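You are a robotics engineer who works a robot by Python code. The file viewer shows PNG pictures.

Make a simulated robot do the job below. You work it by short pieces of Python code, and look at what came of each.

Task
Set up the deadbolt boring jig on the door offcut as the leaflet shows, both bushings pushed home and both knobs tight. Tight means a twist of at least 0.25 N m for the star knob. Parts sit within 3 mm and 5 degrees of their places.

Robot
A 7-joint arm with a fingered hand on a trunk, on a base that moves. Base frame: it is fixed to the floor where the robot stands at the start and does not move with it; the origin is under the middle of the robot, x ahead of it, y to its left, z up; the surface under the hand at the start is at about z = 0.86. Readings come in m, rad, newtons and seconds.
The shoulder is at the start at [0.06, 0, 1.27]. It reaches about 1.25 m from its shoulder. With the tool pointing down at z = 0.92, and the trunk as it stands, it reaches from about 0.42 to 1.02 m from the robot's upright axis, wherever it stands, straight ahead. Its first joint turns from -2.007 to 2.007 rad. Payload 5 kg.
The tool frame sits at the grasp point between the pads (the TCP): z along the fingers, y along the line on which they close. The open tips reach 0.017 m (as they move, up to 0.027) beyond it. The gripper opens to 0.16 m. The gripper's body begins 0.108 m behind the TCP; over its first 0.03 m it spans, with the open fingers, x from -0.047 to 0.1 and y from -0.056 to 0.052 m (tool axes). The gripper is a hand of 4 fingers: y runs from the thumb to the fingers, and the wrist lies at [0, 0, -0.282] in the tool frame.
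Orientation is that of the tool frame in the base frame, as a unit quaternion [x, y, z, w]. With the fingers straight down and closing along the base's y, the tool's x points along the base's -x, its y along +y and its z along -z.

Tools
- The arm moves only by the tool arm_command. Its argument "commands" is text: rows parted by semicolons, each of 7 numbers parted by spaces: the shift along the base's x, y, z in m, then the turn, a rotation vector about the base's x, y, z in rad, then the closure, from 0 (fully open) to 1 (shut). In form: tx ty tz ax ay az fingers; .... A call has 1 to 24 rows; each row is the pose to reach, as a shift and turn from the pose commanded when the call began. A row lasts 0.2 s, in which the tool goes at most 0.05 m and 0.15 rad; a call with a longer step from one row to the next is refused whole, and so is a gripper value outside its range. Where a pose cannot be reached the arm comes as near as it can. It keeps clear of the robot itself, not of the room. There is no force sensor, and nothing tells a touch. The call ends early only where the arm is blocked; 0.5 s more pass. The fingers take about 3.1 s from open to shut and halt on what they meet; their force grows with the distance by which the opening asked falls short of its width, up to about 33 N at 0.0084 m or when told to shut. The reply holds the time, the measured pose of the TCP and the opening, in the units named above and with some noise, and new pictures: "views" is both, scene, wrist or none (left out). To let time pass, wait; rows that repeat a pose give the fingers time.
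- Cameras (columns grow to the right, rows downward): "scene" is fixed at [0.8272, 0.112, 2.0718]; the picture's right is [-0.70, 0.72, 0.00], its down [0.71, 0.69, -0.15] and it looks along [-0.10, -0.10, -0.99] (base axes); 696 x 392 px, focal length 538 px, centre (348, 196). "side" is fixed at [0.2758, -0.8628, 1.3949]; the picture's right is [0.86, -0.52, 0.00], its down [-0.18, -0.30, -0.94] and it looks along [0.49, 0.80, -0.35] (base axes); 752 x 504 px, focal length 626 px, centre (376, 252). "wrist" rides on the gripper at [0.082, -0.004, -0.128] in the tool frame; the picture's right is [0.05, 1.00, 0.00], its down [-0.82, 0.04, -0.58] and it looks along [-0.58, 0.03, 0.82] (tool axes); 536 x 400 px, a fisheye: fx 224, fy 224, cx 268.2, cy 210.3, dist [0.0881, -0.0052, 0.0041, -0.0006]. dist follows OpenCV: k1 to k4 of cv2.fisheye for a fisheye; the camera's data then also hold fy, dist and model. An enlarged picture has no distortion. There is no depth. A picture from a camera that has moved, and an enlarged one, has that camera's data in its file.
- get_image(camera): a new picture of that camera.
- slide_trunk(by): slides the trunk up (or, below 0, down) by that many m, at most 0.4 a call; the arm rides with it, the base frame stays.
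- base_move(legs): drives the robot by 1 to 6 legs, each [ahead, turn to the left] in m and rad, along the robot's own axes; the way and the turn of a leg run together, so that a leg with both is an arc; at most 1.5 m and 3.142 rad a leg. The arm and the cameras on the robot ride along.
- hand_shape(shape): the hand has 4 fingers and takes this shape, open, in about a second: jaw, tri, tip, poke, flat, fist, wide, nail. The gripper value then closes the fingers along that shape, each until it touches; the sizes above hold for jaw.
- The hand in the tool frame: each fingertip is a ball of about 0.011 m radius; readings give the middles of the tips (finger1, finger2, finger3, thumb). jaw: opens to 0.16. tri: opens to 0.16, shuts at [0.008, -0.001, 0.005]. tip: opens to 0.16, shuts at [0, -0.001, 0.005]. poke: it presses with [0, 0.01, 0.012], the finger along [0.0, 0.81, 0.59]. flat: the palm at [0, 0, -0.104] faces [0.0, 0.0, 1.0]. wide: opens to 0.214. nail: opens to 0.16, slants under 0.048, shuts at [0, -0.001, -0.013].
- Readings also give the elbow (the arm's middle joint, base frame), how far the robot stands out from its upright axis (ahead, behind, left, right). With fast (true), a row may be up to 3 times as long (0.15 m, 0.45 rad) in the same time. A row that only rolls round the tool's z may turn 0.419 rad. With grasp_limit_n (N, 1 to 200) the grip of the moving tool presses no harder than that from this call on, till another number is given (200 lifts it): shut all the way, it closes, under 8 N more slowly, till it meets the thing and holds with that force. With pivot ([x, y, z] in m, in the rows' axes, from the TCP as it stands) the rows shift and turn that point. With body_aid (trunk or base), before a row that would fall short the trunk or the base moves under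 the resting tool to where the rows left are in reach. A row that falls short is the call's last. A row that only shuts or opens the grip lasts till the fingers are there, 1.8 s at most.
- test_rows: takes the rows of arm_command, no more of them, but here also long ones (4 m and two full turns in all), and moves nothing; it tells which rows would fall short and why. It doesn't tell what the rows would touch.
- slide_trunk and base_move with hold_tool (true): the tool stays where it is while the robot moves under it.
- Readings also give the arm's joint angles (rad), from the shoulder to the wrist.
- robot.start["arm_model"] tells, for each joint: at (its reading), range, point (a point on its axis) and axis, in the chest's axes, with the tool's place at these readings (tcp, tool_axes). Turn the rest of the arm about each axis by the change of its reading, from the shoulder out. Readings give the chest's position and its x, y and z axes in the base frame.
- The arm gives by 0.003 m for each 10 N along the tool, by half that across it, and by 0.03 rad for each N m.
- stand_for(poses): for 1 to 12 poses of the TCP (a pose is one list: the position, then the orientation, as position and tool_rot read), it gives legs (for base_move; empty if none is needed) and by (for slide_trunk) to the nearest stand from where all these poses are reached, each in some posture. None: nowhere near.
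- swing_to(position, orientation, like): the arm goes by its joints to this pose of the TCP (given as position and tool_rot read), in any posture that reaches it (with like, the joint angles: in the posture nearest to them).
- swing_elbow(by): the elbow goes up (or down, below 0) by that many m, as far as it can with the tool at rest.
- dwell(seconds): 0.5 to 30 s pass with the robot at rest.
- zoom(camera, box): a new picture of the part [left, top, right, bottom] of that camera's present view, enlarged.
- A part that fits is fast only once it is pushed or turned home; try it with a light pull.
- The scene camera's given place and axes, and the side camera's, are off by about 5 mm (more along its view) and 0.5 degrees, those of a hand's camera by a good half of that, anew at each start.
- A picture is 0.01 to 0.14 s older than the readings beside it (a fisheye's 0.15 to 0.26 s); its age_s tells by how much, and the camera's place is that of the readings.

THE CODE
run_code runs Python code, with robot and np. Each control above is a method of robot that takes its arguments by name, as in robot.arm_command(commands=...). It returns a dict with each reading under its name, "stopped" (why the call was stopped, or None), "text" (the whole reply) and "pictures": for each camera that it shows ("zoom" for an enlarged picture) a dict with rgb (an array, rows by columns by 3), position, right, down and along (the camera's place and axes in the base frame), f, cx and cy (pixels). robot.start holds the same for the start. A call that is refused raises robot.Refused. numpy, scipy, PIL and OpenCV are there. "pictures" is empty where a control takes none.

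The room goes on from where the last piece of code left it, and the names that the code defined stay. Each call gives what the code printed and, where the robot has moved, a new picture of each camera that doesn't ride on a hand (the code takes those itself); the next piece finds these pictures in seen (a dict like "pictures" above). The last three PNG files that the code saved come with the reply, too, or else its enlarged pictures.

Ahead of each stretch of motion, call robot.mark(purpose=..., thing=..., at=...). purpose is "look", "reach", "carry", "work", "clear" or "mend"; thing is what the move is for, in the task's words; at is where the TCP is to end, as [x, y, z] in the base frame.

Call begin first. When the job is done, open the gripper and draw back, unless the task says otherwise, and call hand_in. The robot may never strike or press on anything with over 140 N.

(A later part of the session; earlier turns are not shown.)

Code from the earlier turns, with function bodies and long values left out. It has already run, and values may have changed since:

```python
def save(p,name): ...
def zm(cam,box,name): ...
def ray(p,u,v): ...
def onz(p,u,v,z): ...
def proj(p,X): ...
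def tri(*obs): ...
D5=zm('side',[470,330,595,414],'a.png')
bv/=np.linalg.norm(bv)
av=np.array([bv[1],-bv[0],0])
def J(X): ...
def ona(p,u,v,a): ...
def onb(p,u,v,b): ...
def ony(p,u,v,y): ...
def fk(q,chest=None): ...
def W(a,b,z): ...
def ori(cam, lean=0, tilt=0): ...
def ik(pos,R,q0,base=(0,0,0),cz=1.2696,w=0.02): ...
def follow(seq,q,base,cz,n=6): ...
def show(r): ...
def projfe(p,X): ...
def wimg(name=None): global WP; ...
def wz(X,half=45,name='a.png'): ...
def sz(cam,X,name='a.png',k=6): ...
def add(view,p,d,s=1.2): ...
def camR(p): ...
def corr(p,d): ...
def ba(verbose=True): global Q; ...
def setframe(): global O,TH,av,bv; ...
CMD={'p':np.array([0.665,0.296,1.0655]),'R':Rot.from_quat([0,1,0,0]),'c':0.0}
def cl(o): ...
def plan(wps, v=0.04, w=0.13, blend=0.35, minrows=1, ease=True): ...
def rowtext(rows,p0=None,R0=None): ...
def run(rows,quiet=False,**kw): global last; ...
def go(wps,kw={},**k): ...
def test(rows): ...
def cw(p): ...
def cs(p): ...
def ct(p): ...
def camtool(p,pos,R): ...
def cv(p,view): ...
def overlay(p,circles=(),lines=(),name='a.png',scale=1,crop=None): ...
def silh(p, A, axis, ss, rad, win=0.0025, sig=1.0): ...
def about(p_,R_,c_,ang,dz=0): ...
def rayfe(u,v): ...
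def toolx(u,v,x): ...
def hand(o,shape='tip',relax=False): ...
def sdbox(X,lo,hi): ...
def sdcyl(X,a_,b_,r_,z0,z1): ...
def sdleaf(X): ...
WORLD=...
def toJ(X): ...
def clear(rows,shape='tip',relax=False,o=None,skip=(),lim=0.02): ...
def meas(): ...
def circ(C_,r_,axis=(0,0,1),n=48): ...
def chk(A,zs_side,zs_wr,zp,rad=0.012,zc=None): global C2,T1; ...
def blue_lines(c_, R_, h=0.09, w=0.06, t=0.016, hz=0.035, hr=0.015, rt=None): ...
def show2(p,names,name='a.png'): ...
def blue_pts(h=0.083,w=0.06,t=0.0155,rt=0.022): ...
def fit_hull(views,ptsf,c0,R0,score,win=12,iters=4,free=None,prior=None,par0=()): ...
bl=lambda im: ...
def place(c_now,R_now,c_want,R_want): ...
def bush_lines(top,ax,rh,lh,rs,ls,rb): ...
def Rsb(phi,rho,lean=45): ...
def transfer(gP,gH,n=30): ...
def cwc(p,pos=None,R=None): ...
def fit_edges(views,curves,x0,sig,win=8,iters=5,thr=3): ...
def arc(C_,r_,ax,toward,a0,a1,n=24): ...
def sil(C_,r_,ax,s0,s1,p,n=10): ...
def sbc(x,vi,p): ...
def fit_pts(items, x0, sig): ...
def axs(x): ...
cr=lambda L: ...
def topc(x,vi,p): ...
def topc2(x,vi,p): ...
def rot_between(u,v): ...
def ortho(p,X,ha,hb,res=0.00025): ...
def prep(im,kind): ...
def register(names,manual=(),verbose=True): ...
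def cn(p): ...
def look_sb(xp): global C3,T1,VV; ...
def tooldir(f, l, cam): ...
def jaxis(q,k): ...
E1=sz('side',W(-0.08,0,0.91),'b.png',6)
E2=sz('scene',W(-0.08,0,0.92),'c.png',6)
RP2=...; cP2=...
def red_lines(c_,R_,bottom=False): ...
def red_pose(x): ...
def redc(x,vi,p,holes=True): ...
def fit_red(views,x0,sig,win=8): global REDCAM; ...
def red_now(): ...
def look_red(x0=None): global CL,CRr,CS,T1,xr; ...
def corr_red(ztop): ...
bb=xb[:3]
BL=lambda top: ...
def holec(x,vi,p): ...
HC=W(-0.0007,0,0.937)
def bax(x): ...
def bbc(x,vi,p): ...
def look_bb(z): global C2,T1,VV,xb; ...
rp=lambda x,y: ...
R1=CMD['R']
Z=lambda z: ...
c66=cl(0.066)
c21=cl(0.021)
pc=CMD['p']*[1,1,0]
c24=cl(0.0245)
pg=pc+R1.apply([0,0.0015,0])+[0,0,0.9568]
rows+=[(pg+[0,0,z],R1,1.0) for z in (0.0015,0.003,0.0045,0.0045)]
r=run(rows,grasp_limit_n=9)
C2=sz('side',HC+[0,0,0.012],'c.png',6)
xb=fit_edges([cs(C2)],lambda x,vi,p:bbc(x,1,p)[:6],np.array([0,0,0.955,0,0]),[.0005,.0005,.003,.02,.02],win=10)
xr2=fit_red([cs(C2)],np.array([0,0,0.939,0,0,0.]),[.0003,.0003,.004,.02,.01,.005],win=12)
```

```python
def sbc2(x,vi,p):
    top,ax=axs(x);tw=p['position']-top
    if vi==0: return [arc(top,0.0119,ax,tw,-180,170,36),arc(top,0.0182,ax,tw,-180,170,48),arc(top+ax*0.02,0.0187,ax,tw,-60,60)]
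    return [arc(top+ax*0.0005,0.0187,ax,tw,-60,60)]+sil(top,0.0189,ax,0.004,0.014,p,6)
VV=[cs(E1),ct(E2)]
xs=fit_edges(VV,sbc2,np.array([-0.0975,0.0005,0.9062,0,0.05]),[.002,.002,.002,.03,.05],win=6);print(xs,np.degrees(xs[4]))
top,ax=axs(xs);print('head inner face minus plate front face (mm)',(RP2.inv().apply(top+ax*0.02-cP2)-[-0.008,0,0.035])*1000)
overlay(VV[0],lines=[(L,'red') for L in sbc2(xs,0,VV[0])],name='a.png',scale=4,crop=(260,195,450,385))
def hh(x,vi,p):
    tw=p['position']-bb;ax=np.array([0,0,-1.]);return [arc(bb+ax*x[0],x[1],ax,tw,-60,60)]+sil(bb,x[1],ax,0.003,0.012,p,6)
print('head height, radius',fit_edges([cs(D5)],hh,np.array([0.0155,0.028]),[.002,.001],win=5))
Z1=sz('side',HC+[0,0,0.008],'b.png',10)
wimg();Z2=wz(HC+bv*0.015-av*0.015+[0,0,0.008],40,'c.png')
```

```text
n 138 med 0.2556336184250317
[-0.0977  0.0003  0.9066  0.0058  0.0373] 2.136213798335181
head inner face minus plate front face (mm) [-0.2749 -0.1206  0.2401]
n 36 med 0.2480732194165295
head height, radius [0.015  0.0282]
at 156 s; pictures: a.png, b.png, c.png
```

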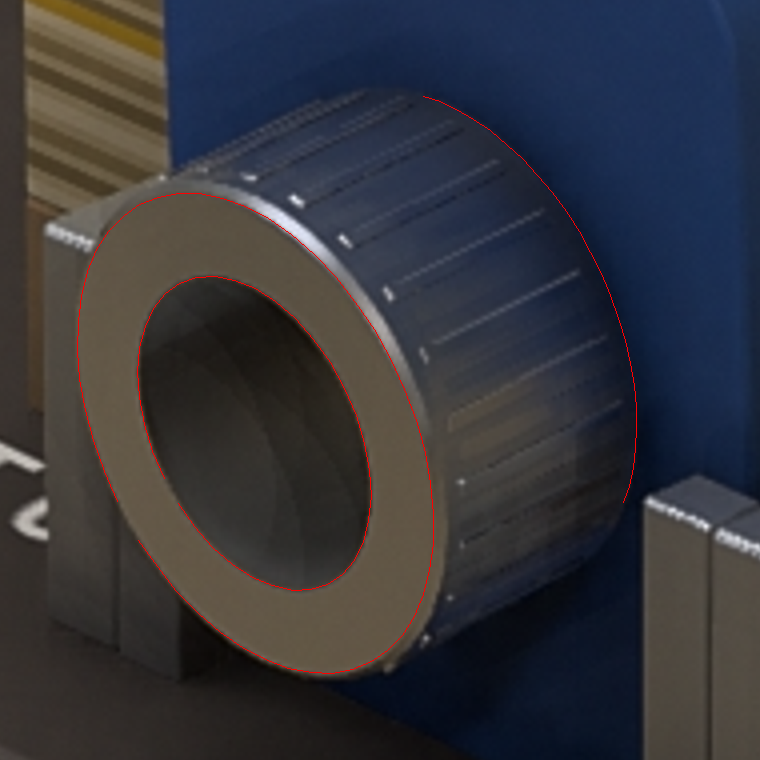

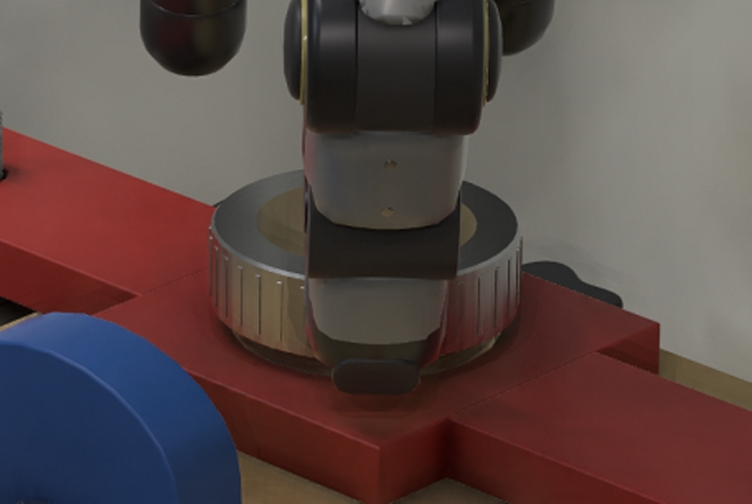

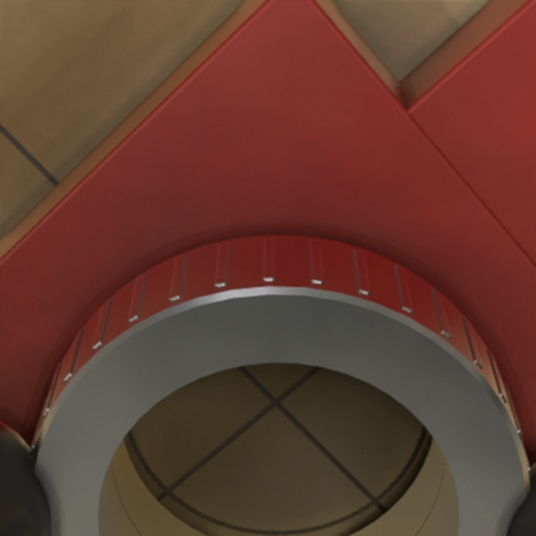

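```python
pc=CMD['p']*[1,1,0]
robot.mark(purpose='mend',thing='large bushing, lift clear and press home again',at=list(Z(0.955)))
def bbz(z0):
    global C2
    C2=sz('side',HC+[0,0,0.012],'c.png',6)
    xb=fit_edges([cs(C2)],lambda x,vi,p:bbc(x,1,p)[:6],np.array([0,0,z0,0,0]),[.0003,.0003,.003,.02,.02],win=8)
    xr2=fit_red([cs(C2)],np.array([0,0,0.9375,0,0,0.]),[.0003,.0003,.004,.02,.01,.005],win=8)
    print('cmd z %.4f  bushing top %.4f  offset %.1f mm  plate top %.4f'%(CMD['p'][2],xb[2],(CMD['p'][2]-xb[2])*1000,xr2[2]),xb[[0,1,3,4]],xr2[3:])
    return xb
rows=[(Z(z),R1,1.0) for z in (0.9613,0.965,0.975,0.99,1.005,1.014,1.016,1.014,1.003,0.989,0.978,0.973,0.970,0.967,0.964,0.962,0.962)]
r=run(rows,grasp_limit_n=30);print(r['fingertips'])
xb=bbz(0.9575)
```

```text
t 159.5 rows 17 cmdJ [0.0001 0.0011 0.962 ] err mm [ 1.5 -1.7  0.1] mrad [ 1.2  1.9 -0.7] open 0.0489 q [0.182, 0.625, 0.232, 1.648, -0.164, 0.899, -0.906] stopped None
[[0.0304, 0.0946, 0.0037], [0.0005, 0.0345, 0.0068], [-0.0303, 0.0965, 0.0038], [0.0, -0.0368, 0.0044]]
n 56 med 0.26424833118526536
n 91 med 0.263219593423128
cmd z 0.9620  bushing top 0.9591  offset 2.9 mm  plate top 0.9369 [ 0.     -0.0012 -0.0229 -0.008 ] [-0.0014  0.0156 -0.0006]
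at 159 s; pictures: scene, side, c.png
```

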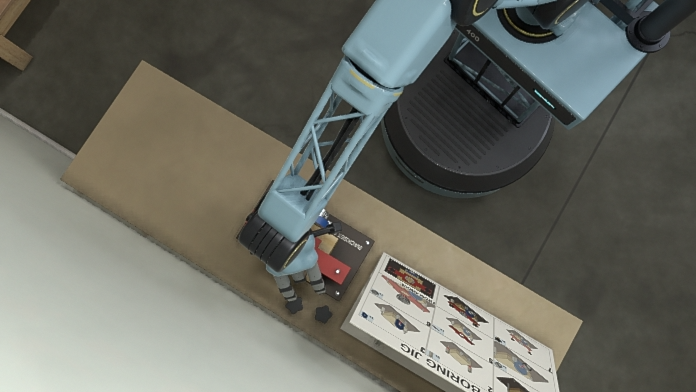

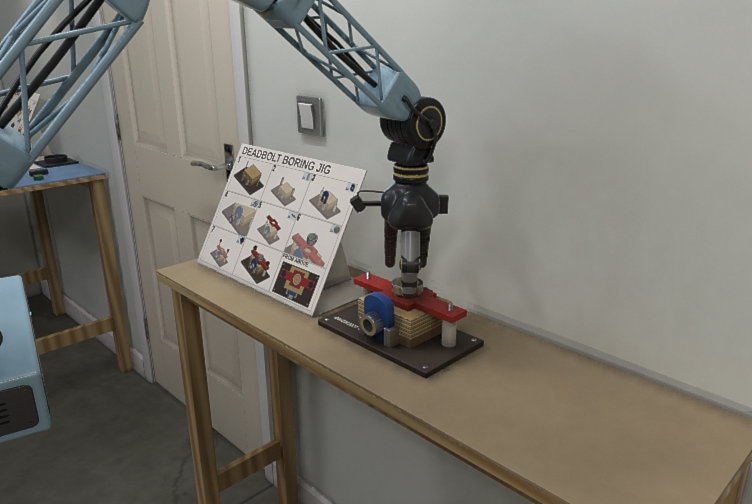

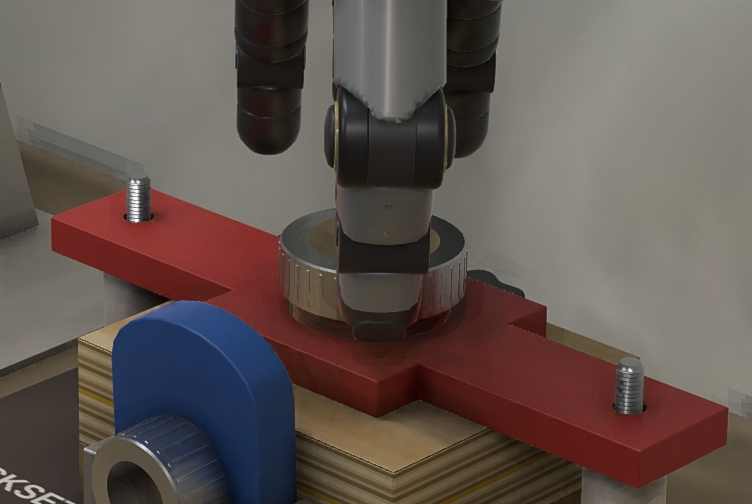

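```python
pc=pc+bv*0.0007-av*0.0004
for z in (0.959,0.9568,0.955):
    r=run([(Z(z),R1,1.0)]*2);xb=bbz(z-0.0029)
```

```text
t 160.0 rows 2 cmdJ [-0.0003  0.0018  0.959 ] err mm [ 1.1 -0.7  1.3] mrad [-1.2  0.5 -0.7] open 0.0489 q [0.18, 0.627, 0.232, 1.651, -0.164, 0.894, -0.904] stopped None
n 55 med 0.25957104613080983
n 91 med 0.2673402437175819
cmd z 0.9590  bushing top 0.9561  offset 2.9 mm  plate top 0.9369 [-0.0001  0.0001 -0.016  -0.0125] [-0.0013  0.0151 -0.0009]
t 160.5 rows 2 cmdJ [-0.0003  0.0018  0.9568] err mm [ 1.8 -0.9 -0.2] mrad [-1.2  0.5 -0.7] open 0.0489 q [0.178, 0.63, 0.232, 1.651, -0.166, 0.892, -0.902] stopped None
n 55 med 0.26240098750857654
n 94 med 0.26466604467935917
cmd z 0.9568  bushing top 0.9541  offset 2.7 mm  plate top 0.9370 [ 0.0002 -0.0001 -0.0182 -0.0107] [-0.0017  0.0167 -0.0016]
t 161.2 rows 2 cmdJ [-0.0003  0.0018  0.955 ] err mm [1.4 0.7 1.2] mrad [ 2.6 -0.6 -0.7] open 0.0489 q [0.18, 0.628, 0.232, 1.655, -0.164, 0.885, -0.902] stopped None
n 55 med 0.22413200824171065
n 91 med 0.2618858079912092
cmd z 0.9550  bushing top 0.9532  offset 1.8 mm  plate top 0.9374 [-0.      0.0006 -0.0118 -0.0054] [-0.0019  0.0164 -0.0009]
at 161 s; pictures: scene, side, c.png
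```

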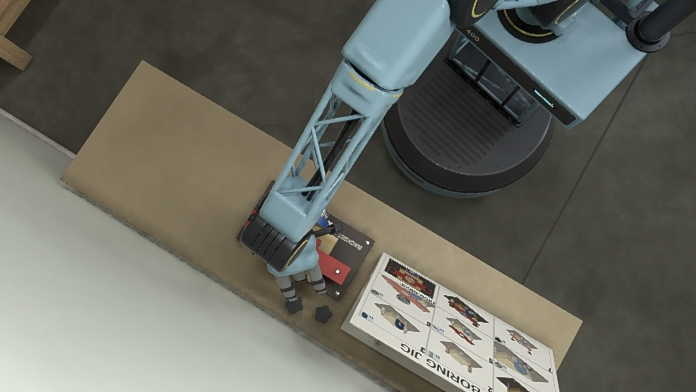

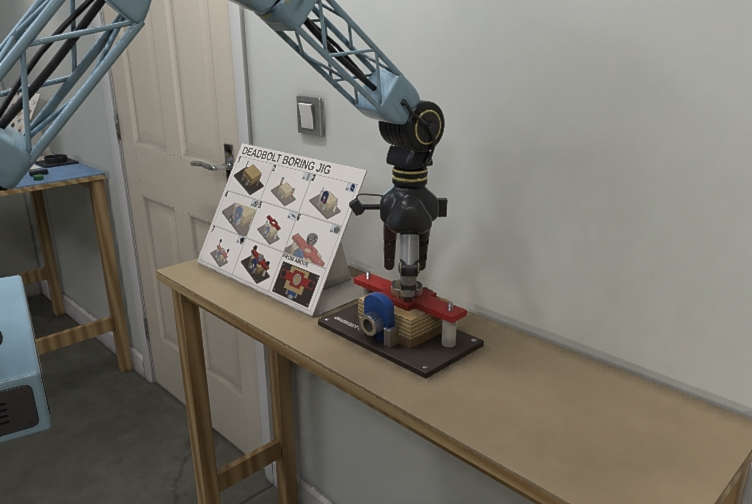

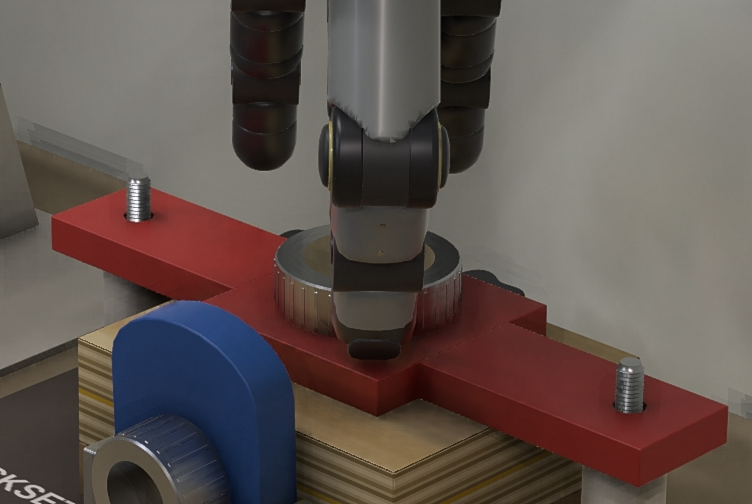

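```python
robot.mark(purpose='work',thing='large bushing, push home',at=list(Z(0.954)))
r=run([(Z(z),R1,1.0) for z in (0.953,0.950,0.947,0.945,0.945)]);print(r['fingertips']);xb=bbz(0.952)
wimg();Z2=wz(HC+[0,0,0.012],70,'b.png')
```

```text
t 162.3 rows 5 cmdJ [-0.0003  0.0018  0.945 ] err mm [ 0.3 -0.3 10.2] mrad [-0.4 -3.9 -0.7] open 0.0491 q [0.178, 0.632, 0.23, 1.655, -0.168, 0.881, -0.901] stopped None
[[0.0304, 0.0946, 0.0037], [0.0005, 0.0345, 0.0068], [-0.0303, 0.0965, 0.0038], [-0.0005, -0.0366, 0.0021]]
n 56 med 0.2945749070715479
n 91 med 0.27435777610007983
cmd z 0.9450  bushing top 0.9531  offset -8.1 mm  plate top 0.9374 [-0.0001  0.0004 -0.0062 -0.0025] [-0.002   0.0161 -0.001 ]
at 162 s; pictures: scene, side, c.png, b.png
```

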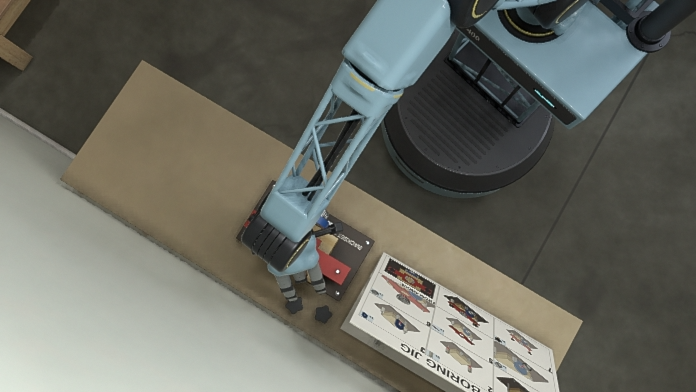

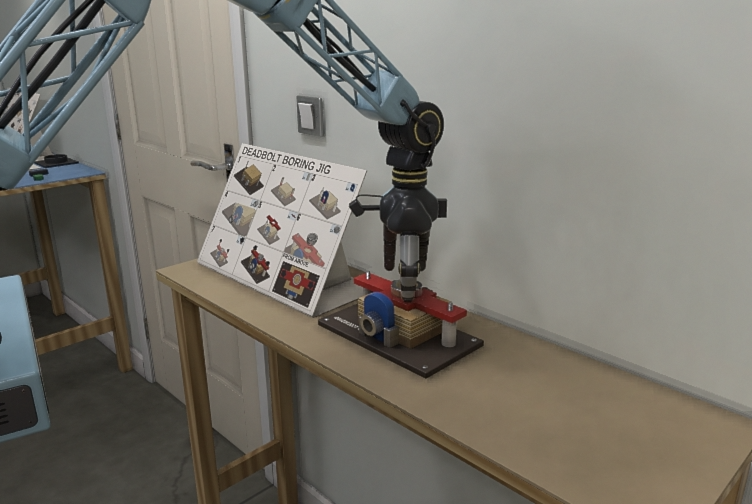

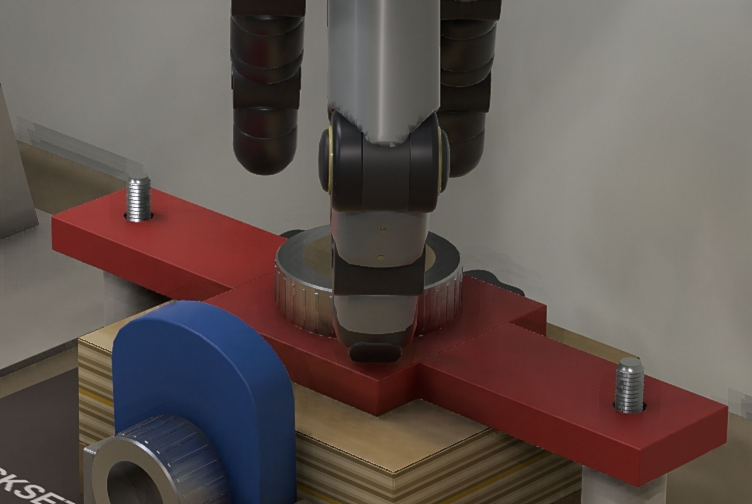

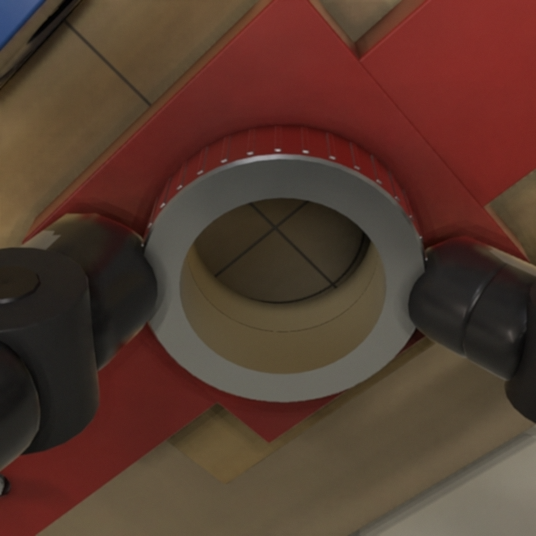

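```python
robot.mark(purpose='work',thing='large bushing, light pull to check the fit',at=list(Z(0.958)))
r=run([(Z(z),R1,1.0) for z in (0.950,0.954,0.9562,0.9562)]);xb=bbz(0.953)
r=run([(Z(0.9577),R1,1.0)]*2);xb=bbz(0.9535)
```

```text
t 163.4 rows 4 cmdJ [-0.0003  0.0018  0.9562] err mm [ 0.9 -1.   1. ] mrad [ 0.7 -0.1 -0.7] open 0.049 q [0.18, 0.627, 0.232, 1.655, -0.164, 0.89, -0.904] stopped None
n 56 med 0.2476252981058525
n 94 med 0.2665116284213963
cmd z 0.9562  bushing top 0.9540  offset 2.2 mm  plate top 0.9373 [-0.      0.0006 -0.0165 -0.0121] [-0.002   0.0168 -0.0009]
t 164.1 rows 2 cmdJ [-0.0003  0.0018  0.9577] err mm [-0.2 -1.7  1.3] mrad [ 0.7 -0.1 -0.7] open 0.049 q [0.18, 0.627, 0.232, 1.653, -0.164, 0.892, -0.904] stopped None
n 55 med 0.28169898314020697
n 93 med 0.2508994616298638
cmd z 0.9577  bushing top 0.9562  offset 1.5 mm  plate top 0.9374 [-0.      0.0005 -0.0182 -0.0151] [-0.002   0.0167 -0.0008]
at 164 s; pictures: scene, side, c.png
```

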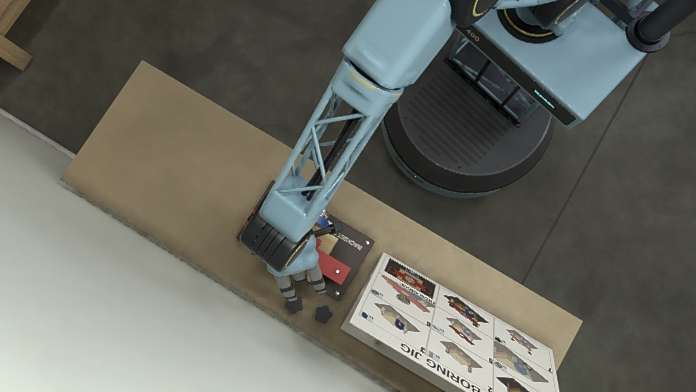

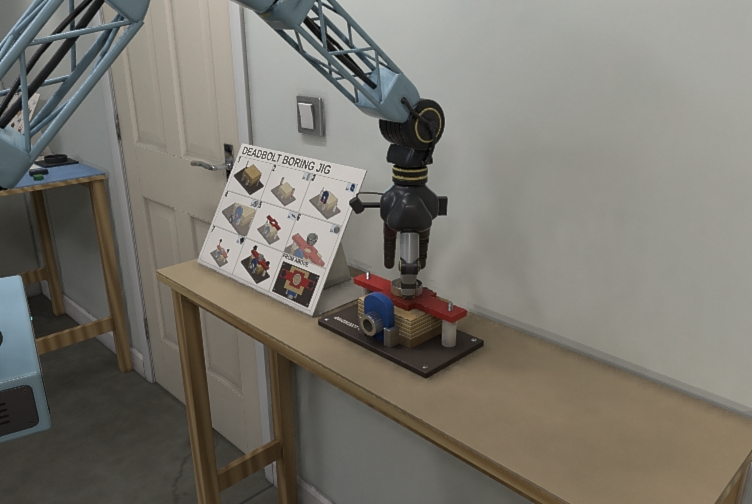

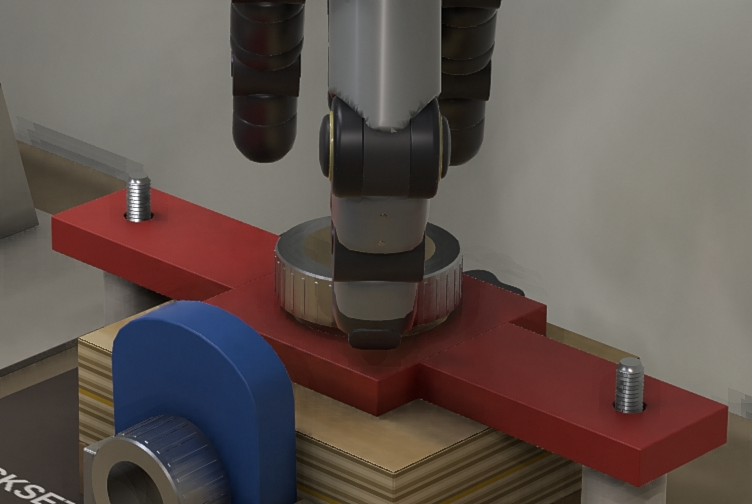

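```python
robot.mark(purpose='mend',thing='large bushing, lift clear and seat again',at=list(Z(0.955)))
pc=pc-R1.apply([0,0.0010,0])
c27=cl(0.027)
rows=[(Z(z),R1,1.0) for z in (0.962,0.974,0.992,1.010,1.020,1.020,1.008,0.990,0.977,0.971,0.967,0.963,0.959,0.956,0.9545)]+[(Z(0.9545),R1,c66)]
pp=pc+R1.apply([0,-0.0008,0])
rows+=[(Z(0.962),R1,c66),(Z(0.971),R1,c66),(pp+[0,0,0.976],R1,cl(0.058)),(pp+[0,0,0.976],R1,c27)]
r=run(rows);print(r['fingertips']);xb=bbz(0.9525)
wimg();Z2=wz(HC+[0,0,0.02],70,'b.png')
```

```text
t 170.4 rows 20 cmdJ [-0.0016  0.0005  0.976 ] err mm [ 0.3 -1.4  0.6] mrad [ 0.7 -0.1 -0.7] open 0.0282 q [0.187, 0.606, 0.236, 1.646, -0.159, 0.92, -0.911] stopped None
[[0.0303, 0.1239, -0.0147], [-0.0003, 0.0207, 0.005], [-0.0305, 0.1213, -0.0131], [0.0005, -0.0238, 0.0033]]
n 55 med 0.25719361206140373
n 93 med 0.2587890402367714
cmd z 0.9760  bushing top 0.9529  offset 23.1 mm  plate top 0.9372 [-0.0001  0.0005 -0.0028 -0.001 ] [-0.0021  0.0171 -0.0017]
at 170 s; pictures: scene, side, c.png, b.png
```

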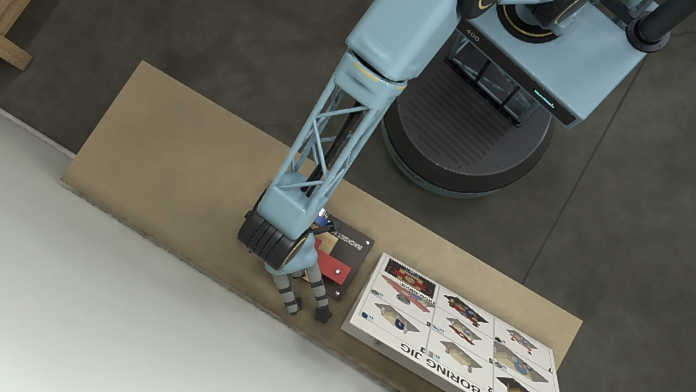

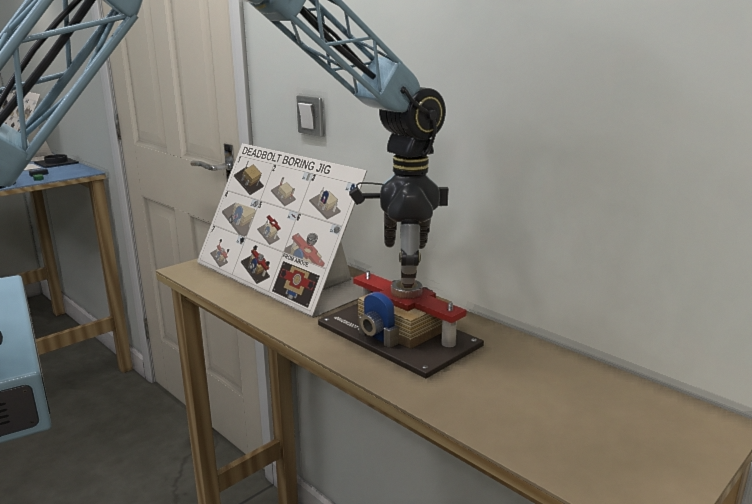

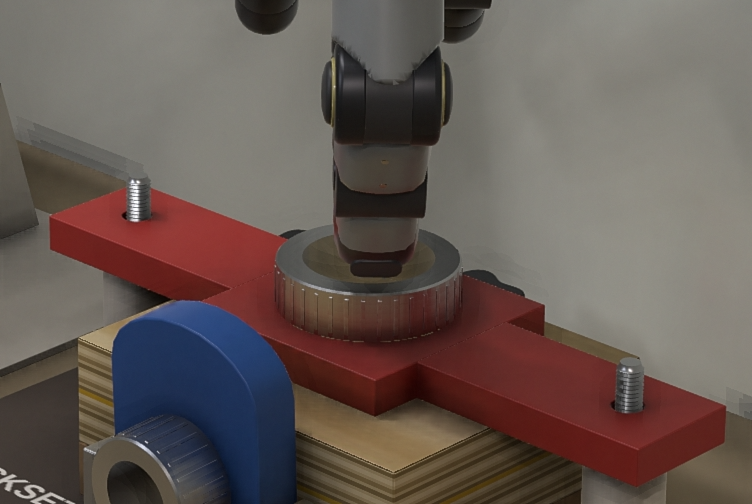

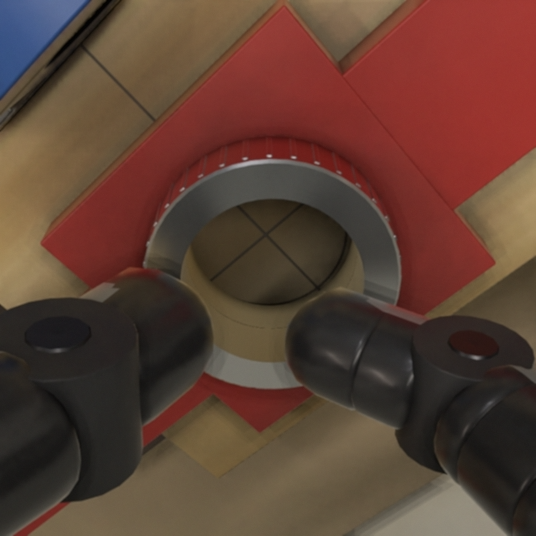

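```python
print(CMD)
print(J(CMD['p']) if isinstance(CMD,dict) else CMD)
import inspect
print(pp,pc,R1.as_quat())
print({k:v for k,v in WORLD.items()})
```

```text
{'p': array([ 0.8594, -0.0089,  0.976 ]), 'R': Rotation.from_matrix(array([[-0.8513,  0.5246, -0.0086],
                            [ 0.5246,  0.8513,  0.0059],
                            [ 0.0104,  0.0005, -0.9999]])), 'c': 0.83125}
[-0.0016  0.0005  0.976 ]
[ 0.8594 -0.0089 -0.    ] [ 0.8599 -0.0083 -0.    ] [ 0.2726  0.9621  0.0017 -0.0049]
{'wall': <function <lambda> at 0x7fd2d2e13f60>, 'leaflet': <function sdleaf at 0x7fd2d2e13c40>, 'table': <function <lambda> at 0x7fd2d2e13560>, 'base': <function <lambda> at 0x7fd2d2e134c0>, 'wood': <function <lambda> at 0x7fd2d2e13ba0>, 'guideR': <function <lambda> at 0x7fd2d2e13600>, 'guideL': <function <lambda> at 0x7fd2d2e136a0>, 'studR': <function <lambda> at 0x7fd2d2e13b00>, 'studL': <function <lambda> at 0x7fd2d2e13920>, 'knob1': <function <lambda> at 0x7fd2d2e13880>, 'knob2': <function <lambda> at 0x7fd2d2e137e0>, 'spR': <function <lambda> at 0x7fd2d2e139c0>, 'spL': <function <lambda> at 0x7fd2d2e65e40>, 'blue': <function <lambda> at 0x7fd2d2e671a0>, 'smallB': <function <lambda> at 0x7fd2d2e693a0>, 'redA': <function <lambda> at 0x7fd2d2e649a0>, 'redM': <function <lambda> at 0x7fd2d2e64400>}
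at 170 s; pictures: none, as the robot has not moved
```

```python
wimg('w.png')
wz(HC+[0,0,0.012],60,'a.png')
sz('side',HC+[0,0,0.02],'b.png',4)
print(HC,J(HC))
```

```text
[ 0.8604 -0.0092  0.937 ] [-0.0007 -0.      0.937 ]
at 170 s; pictures: w.png, a.png, b.png
```

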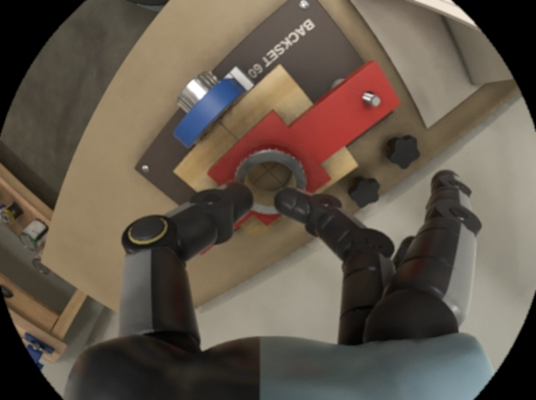

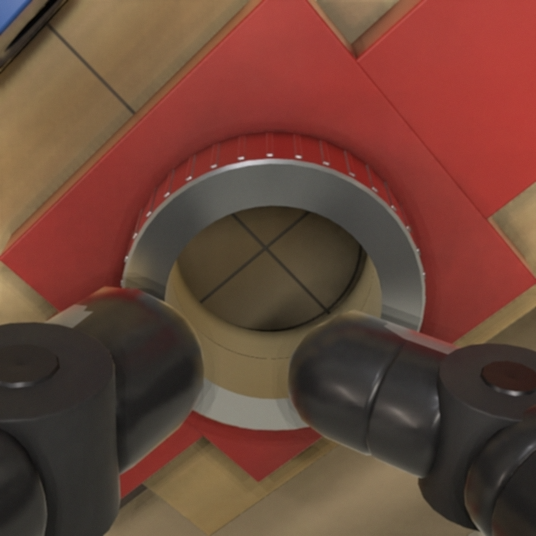

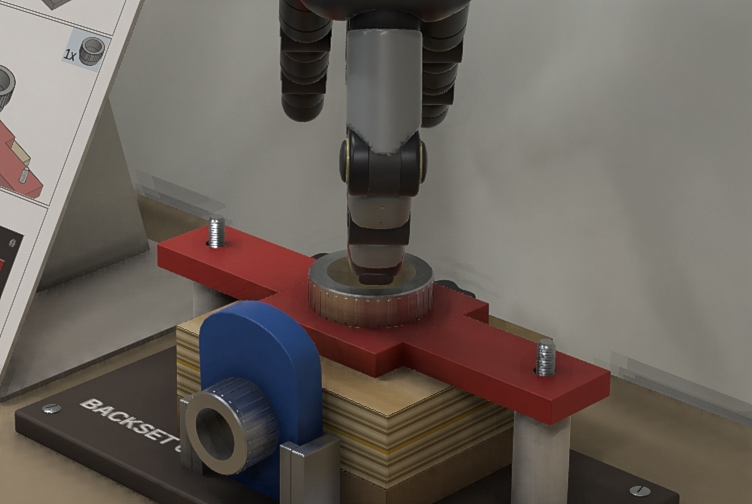

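```python
pq=pp+R1.apply([0,0.003,0]);pq[2]=0
robot.mark(purpose='work',thing='large bushing',at=list(pq+[0,0,0.95]))
rows=[(pq+[0,0,z],R1,c27) for z in [0.972,0.969,0.966,0.963,0.960,0.957,0.954,0.952,0.952]]
r=run(rows)
print(r['position'],{k:r[k] for k in r if 'finger' in k or 'thumb' in k})
bbz(0.9525)
wimg('w.png');wz(HC+[0,0,0.012],60,'a.png')
```

```text
t 172.7 rows 9 cmdJ [0.0005 0.0026 0.952 ] err mm [ 0.7 -1.  15.7] mrad [-21.1   4.   -5. ] open 0.0266 q [0.162, 0.623, 0.22, 1.635, -0.18, 0.918, -0.883] stopped None
[0.8617, -0.0074, 0.9677] {'fingertips': [[0.0303, 0.1239, -0.0147], [0.0004, 0.0184, 0.0045], [-0.0297, 0.1238, -0.0142], [-0.0002, -0.0219, 0.002]]}
n 55 med 0.28288768279816784
n 93 med 0.2620652653879491
cmd z 0.9520  bushing top 0.9529  offset -0.9 mm  plate top 0.9372 [-0.0001  0.0004 -0.0048 -0.0023] [-0.0018  0.0165 -0.0009]
at 173 s; pictures: scene, side, c.png, w.png, a.png
```

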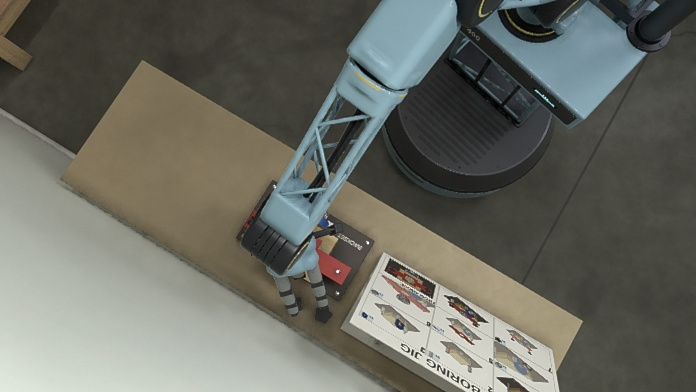

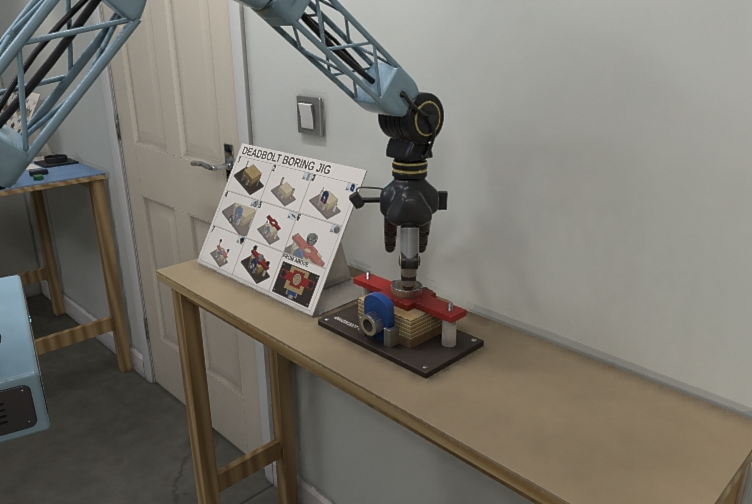

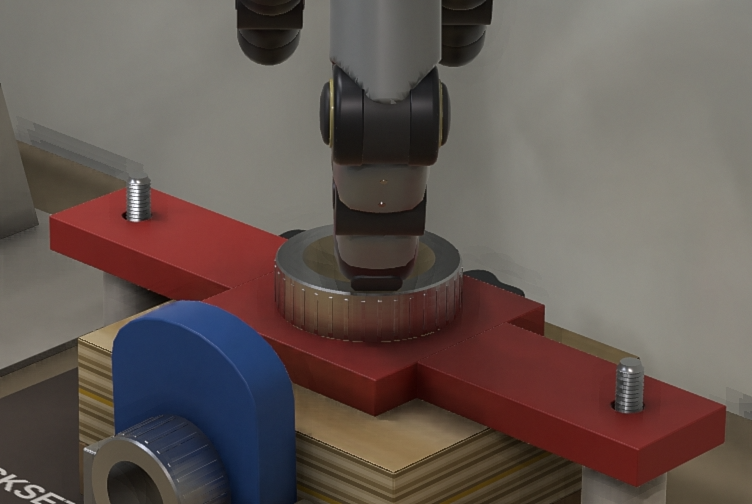

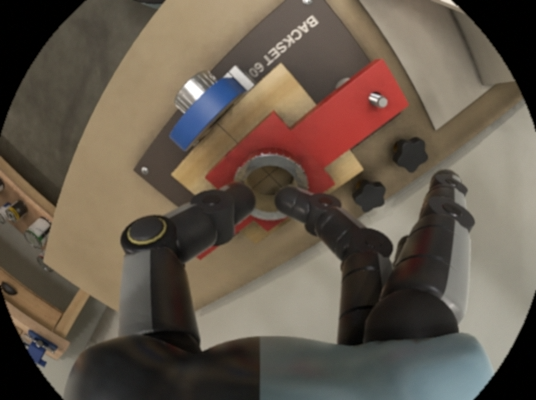

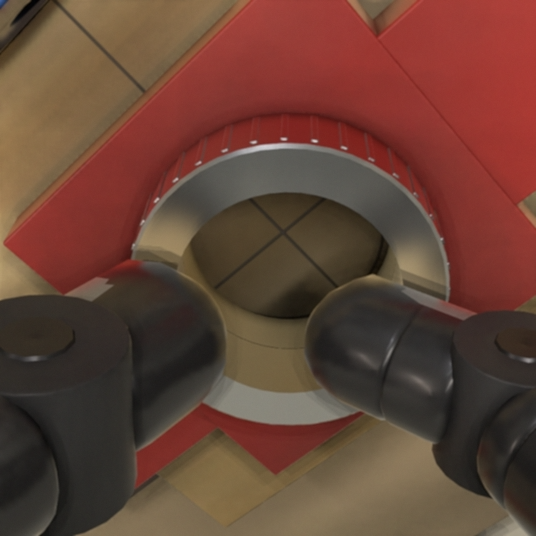

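```python
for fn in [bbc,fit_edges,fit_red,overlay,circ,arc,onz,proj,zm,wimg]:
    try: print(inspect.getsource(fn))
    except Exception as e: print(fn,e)
from PIL import Image
im=Image.fromarray(C2['rgb']).crop((250,200,490,360)).resize((1200,800),Image.LANCZOS);im.save('d.png')
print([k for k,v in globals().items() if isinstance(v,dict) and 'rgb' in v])
```

```text
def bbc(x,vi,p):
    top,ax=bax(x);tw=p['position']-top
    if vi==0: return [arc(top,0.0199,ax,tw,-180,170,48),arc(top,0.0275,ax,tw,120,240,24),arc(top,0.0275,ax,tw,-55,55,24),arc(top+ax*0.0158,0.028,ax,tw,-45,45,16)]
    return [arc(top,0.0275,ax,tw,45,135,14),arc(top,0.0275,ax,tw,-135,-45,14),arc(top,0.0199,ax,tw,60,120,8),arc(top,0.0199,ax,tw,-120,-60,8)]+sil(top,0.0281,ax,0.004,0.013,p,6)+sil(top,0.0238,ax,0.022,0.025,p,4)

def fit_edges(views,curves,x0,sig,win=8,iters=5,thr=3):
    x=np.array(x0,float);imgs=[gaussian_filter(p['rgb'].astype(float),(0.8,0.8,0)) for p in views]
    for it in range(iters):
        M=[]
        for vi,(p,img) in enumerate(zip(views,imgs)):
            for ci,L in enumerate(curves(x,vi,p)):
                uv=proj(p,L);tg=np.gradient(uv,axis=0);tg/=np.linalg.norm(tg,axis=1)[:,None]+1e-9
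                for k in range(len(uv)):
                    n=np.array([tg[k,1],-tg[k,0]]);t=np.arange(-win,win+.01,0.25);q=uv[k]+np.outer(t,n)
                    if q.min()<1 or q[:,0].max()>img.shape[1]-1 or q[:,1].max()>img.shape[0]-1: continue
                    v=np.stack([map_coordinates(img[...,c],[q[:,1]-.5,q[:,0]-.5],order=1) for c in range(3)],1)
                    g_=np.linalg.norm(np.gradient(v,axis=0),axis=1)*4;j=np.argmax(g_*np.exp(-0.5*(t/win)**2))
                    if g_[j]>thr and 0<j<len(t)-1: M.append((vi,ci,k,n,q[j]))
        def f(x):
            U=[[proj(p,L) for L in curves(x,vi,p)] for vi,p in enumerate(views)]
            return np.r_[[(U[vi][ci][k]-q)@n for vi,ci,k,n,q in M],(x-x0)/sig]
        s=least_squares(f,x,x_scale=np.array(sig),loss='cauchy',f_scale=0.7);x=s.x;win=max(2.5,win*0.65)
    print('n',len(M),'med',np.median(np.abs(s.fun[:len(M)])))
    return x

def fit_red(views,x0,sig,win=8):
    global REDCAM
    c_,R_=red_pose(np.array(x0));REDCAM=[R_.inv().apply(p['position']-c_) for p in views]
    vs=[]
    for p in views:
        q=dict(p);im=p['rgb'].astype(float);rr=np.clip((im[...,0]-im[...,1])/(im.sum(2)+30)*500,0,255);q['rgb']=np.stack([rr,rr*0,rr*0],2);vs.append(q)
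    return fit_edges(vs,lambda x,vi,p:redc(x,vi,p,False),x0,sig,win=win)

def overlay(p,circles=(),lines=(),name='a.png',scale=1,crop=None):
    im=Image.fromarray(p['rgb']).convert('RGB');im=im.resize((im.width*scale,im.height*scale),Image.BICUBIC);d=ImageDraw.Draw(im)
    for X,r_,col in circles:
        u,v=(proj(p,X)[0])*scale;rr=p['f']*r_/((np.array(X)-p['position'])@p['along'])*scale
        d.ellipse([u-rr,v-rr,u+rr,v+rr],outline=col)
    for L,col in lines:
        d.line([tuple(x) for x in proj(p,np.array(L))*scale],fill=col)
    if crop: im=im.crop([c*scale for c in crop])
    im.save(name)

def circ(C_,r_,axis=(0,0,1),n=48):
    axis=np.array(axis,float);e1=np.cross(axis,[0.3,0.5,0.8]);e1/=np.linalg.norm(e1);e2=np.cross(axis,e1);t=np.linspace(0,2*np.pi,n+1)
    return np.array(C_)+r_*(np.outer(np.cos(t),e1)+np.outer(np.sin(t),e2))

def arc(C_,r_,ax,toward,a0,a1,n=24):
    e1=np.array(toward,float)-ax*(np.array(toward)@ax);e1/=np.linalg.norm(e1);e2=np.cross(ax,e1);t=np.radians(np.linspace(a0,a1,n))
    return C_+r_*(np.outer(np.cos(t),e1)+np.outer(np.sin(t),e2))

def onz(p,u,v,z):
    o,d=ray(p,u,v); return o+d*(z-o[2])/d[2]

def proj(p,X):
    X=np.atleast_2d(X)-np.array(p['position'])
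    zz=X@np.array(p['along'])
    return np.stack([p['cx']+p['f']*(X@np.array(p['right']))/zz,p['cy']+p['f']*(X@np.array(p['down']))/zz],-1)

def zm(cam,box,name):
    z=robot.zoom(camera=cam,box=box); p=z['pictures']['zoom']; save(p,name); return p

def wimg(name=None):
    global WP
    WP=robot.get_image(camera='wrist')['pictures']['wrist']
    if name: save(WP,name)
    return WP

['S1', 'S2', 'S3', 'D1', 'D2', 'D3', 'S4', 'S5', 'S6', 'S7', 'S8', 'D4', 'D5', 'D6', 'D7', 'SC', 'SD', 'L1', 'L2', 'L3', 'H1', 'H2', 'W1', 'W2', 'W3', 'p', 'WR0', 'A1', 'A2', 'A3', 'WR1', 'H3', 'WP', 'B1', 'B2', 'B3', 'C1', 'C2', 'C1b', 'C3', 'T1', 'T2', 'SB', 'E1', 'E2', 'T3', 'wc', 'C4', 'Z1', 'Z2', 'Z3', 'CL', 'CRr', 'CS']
at 173 s; pictures: d.png
```

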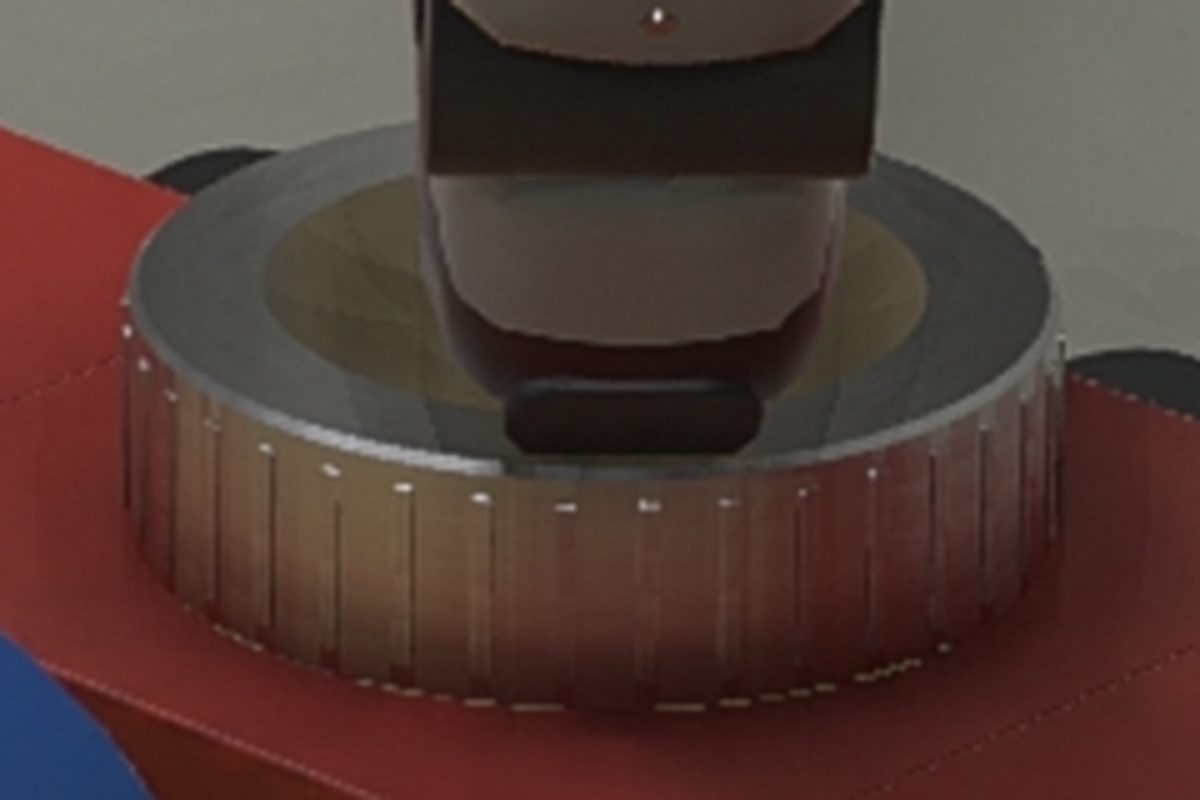

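```python
r=run([(pq+[0,0,z],R1,c27) for z in [0.9495,0.9475,0.9475,0.9475]])
print(r['position'],r['fingertips'])
bbz(0.9525)
print(c66,c27,pc)
```

```text
t 174.0 rows 4 cmdJ [0.0005 0.0026 0.9475] err mm [ 0.9 -0.1 22.6] mrad [-25.4   3.2  -2.5] open 0.0248 q [0.159, 0.623, 0.218, 1.634, -0.183, 0.918, -0.881] stopped None
[0.8619, -0.0065, 0.9701] [[0.0303, 0.1239, -0.0147], [0.0006, 0.0213, 0.0049], [-0.0297, 0.1238, -0.0142], [-0.0001, -0.0227, 0.0024]]
n 55 med 0.2642625983016595
n 92 med 0.24911083513623386
cmd z 0.9475  bushing top 0.9529  offset -5.4 mm  plate top 0.9372 [-0.0001  0.0004 -0.0046  0.0005] [-0.0021  0.0171 -0.0014]
0.5874999999999999 0.83125 [ 0.8599 -0.0083 -0.    ]
at 174 s; pictures: scene, side, c.png
```

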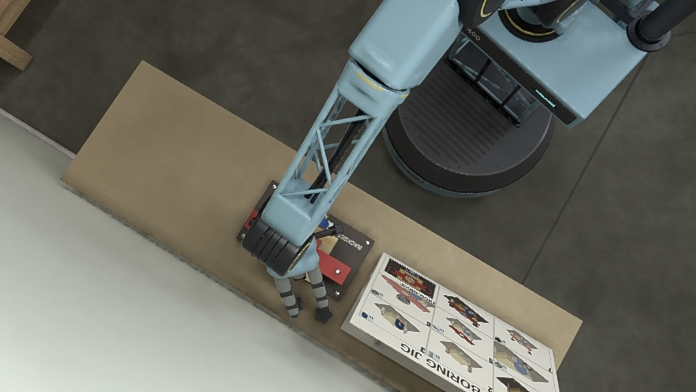

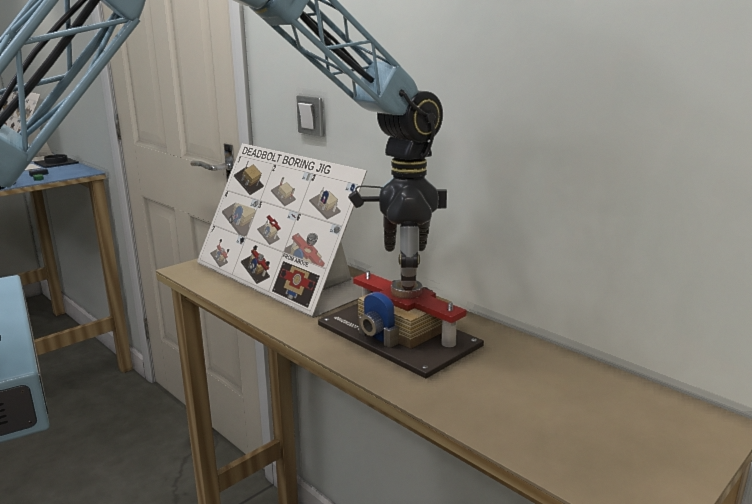

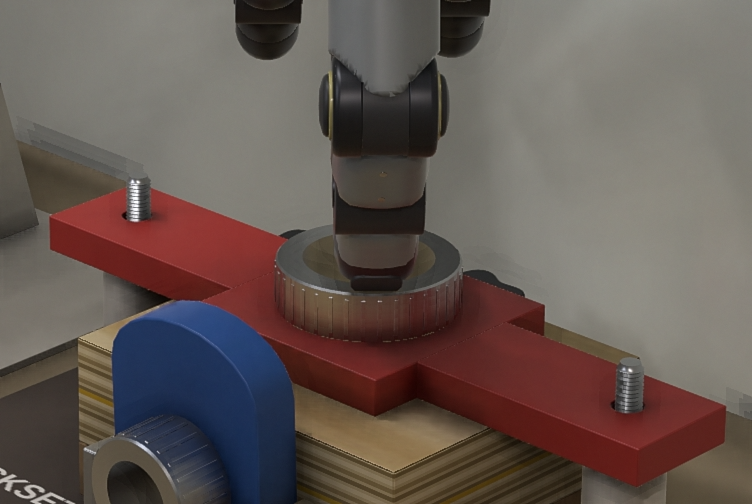

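```python
robot.mark(purpose='work',thing='large bushing',at=list(Z(0.9615)))
rows=[(pq+[0,0,0.958],R1,c27),(pq+[0,0,0.969],R1,c27),(pq+[0,0,0.974],R1,c27),(Z(0.975),R1,cl(0.038)),(Z(0.975),R1,cl(0.049)),(Z(0.974),R1,cl(0.059)),(Z(0.972),R1,c66),(Z(0.967),R1,c66),(Z(0.961),R1,c66),(Z(0.9568),R1,c66)]
run(rows)
r=run([(Z(0.9568),R1,1.0),(Z(0.9568),R1,1.0)],grasp_limit_n=3)
print(r['fingertips'])
bbz(0.9525)
wimg('w.png');wz(HC+[0,0,0.012],60,'a.png')
```

```text
t 176.7 rows 10 cmdJ [-0.001   0.0011  0.9568] err mm [-0.7  1.7  1.1] mrad [ 1.2  1.9 -0.7] open 0.0652 q [0.18, 0.625, 0.232, 1.658, -0.164, 0.89, -0.902] stopped None
t 178.2 rows 2 cmdJ [-0.001   0.0011  0.9568] err mm [-0.6  1.7  1.3] mrad [ 3.2  1.3 -0.7] open 0.0509 q [0.182, 0.623, 0.232, 1.658, -0.164, 0.888, -0.904] stopped None
[[0.03, 0.1177, -0.0081], [-0.0009, 0.0368, 0.0065], [-0.0292, 0.1141, -0.0071], [0.0003, -0.0383, 0.0041]]
n 56 med 0.26264297551722227
n 92 med 0.26578466275531654
cmd z 0.9568  bushing top 0.9529  offset 3.9 mm  plate top 0.9372 [-0.0001  0.0004 -0.0053 -0.0017] [-0.002   0.0163 -0.0009]
at 178 s; pictures: scene, side, c.png, w.png, a.png
```

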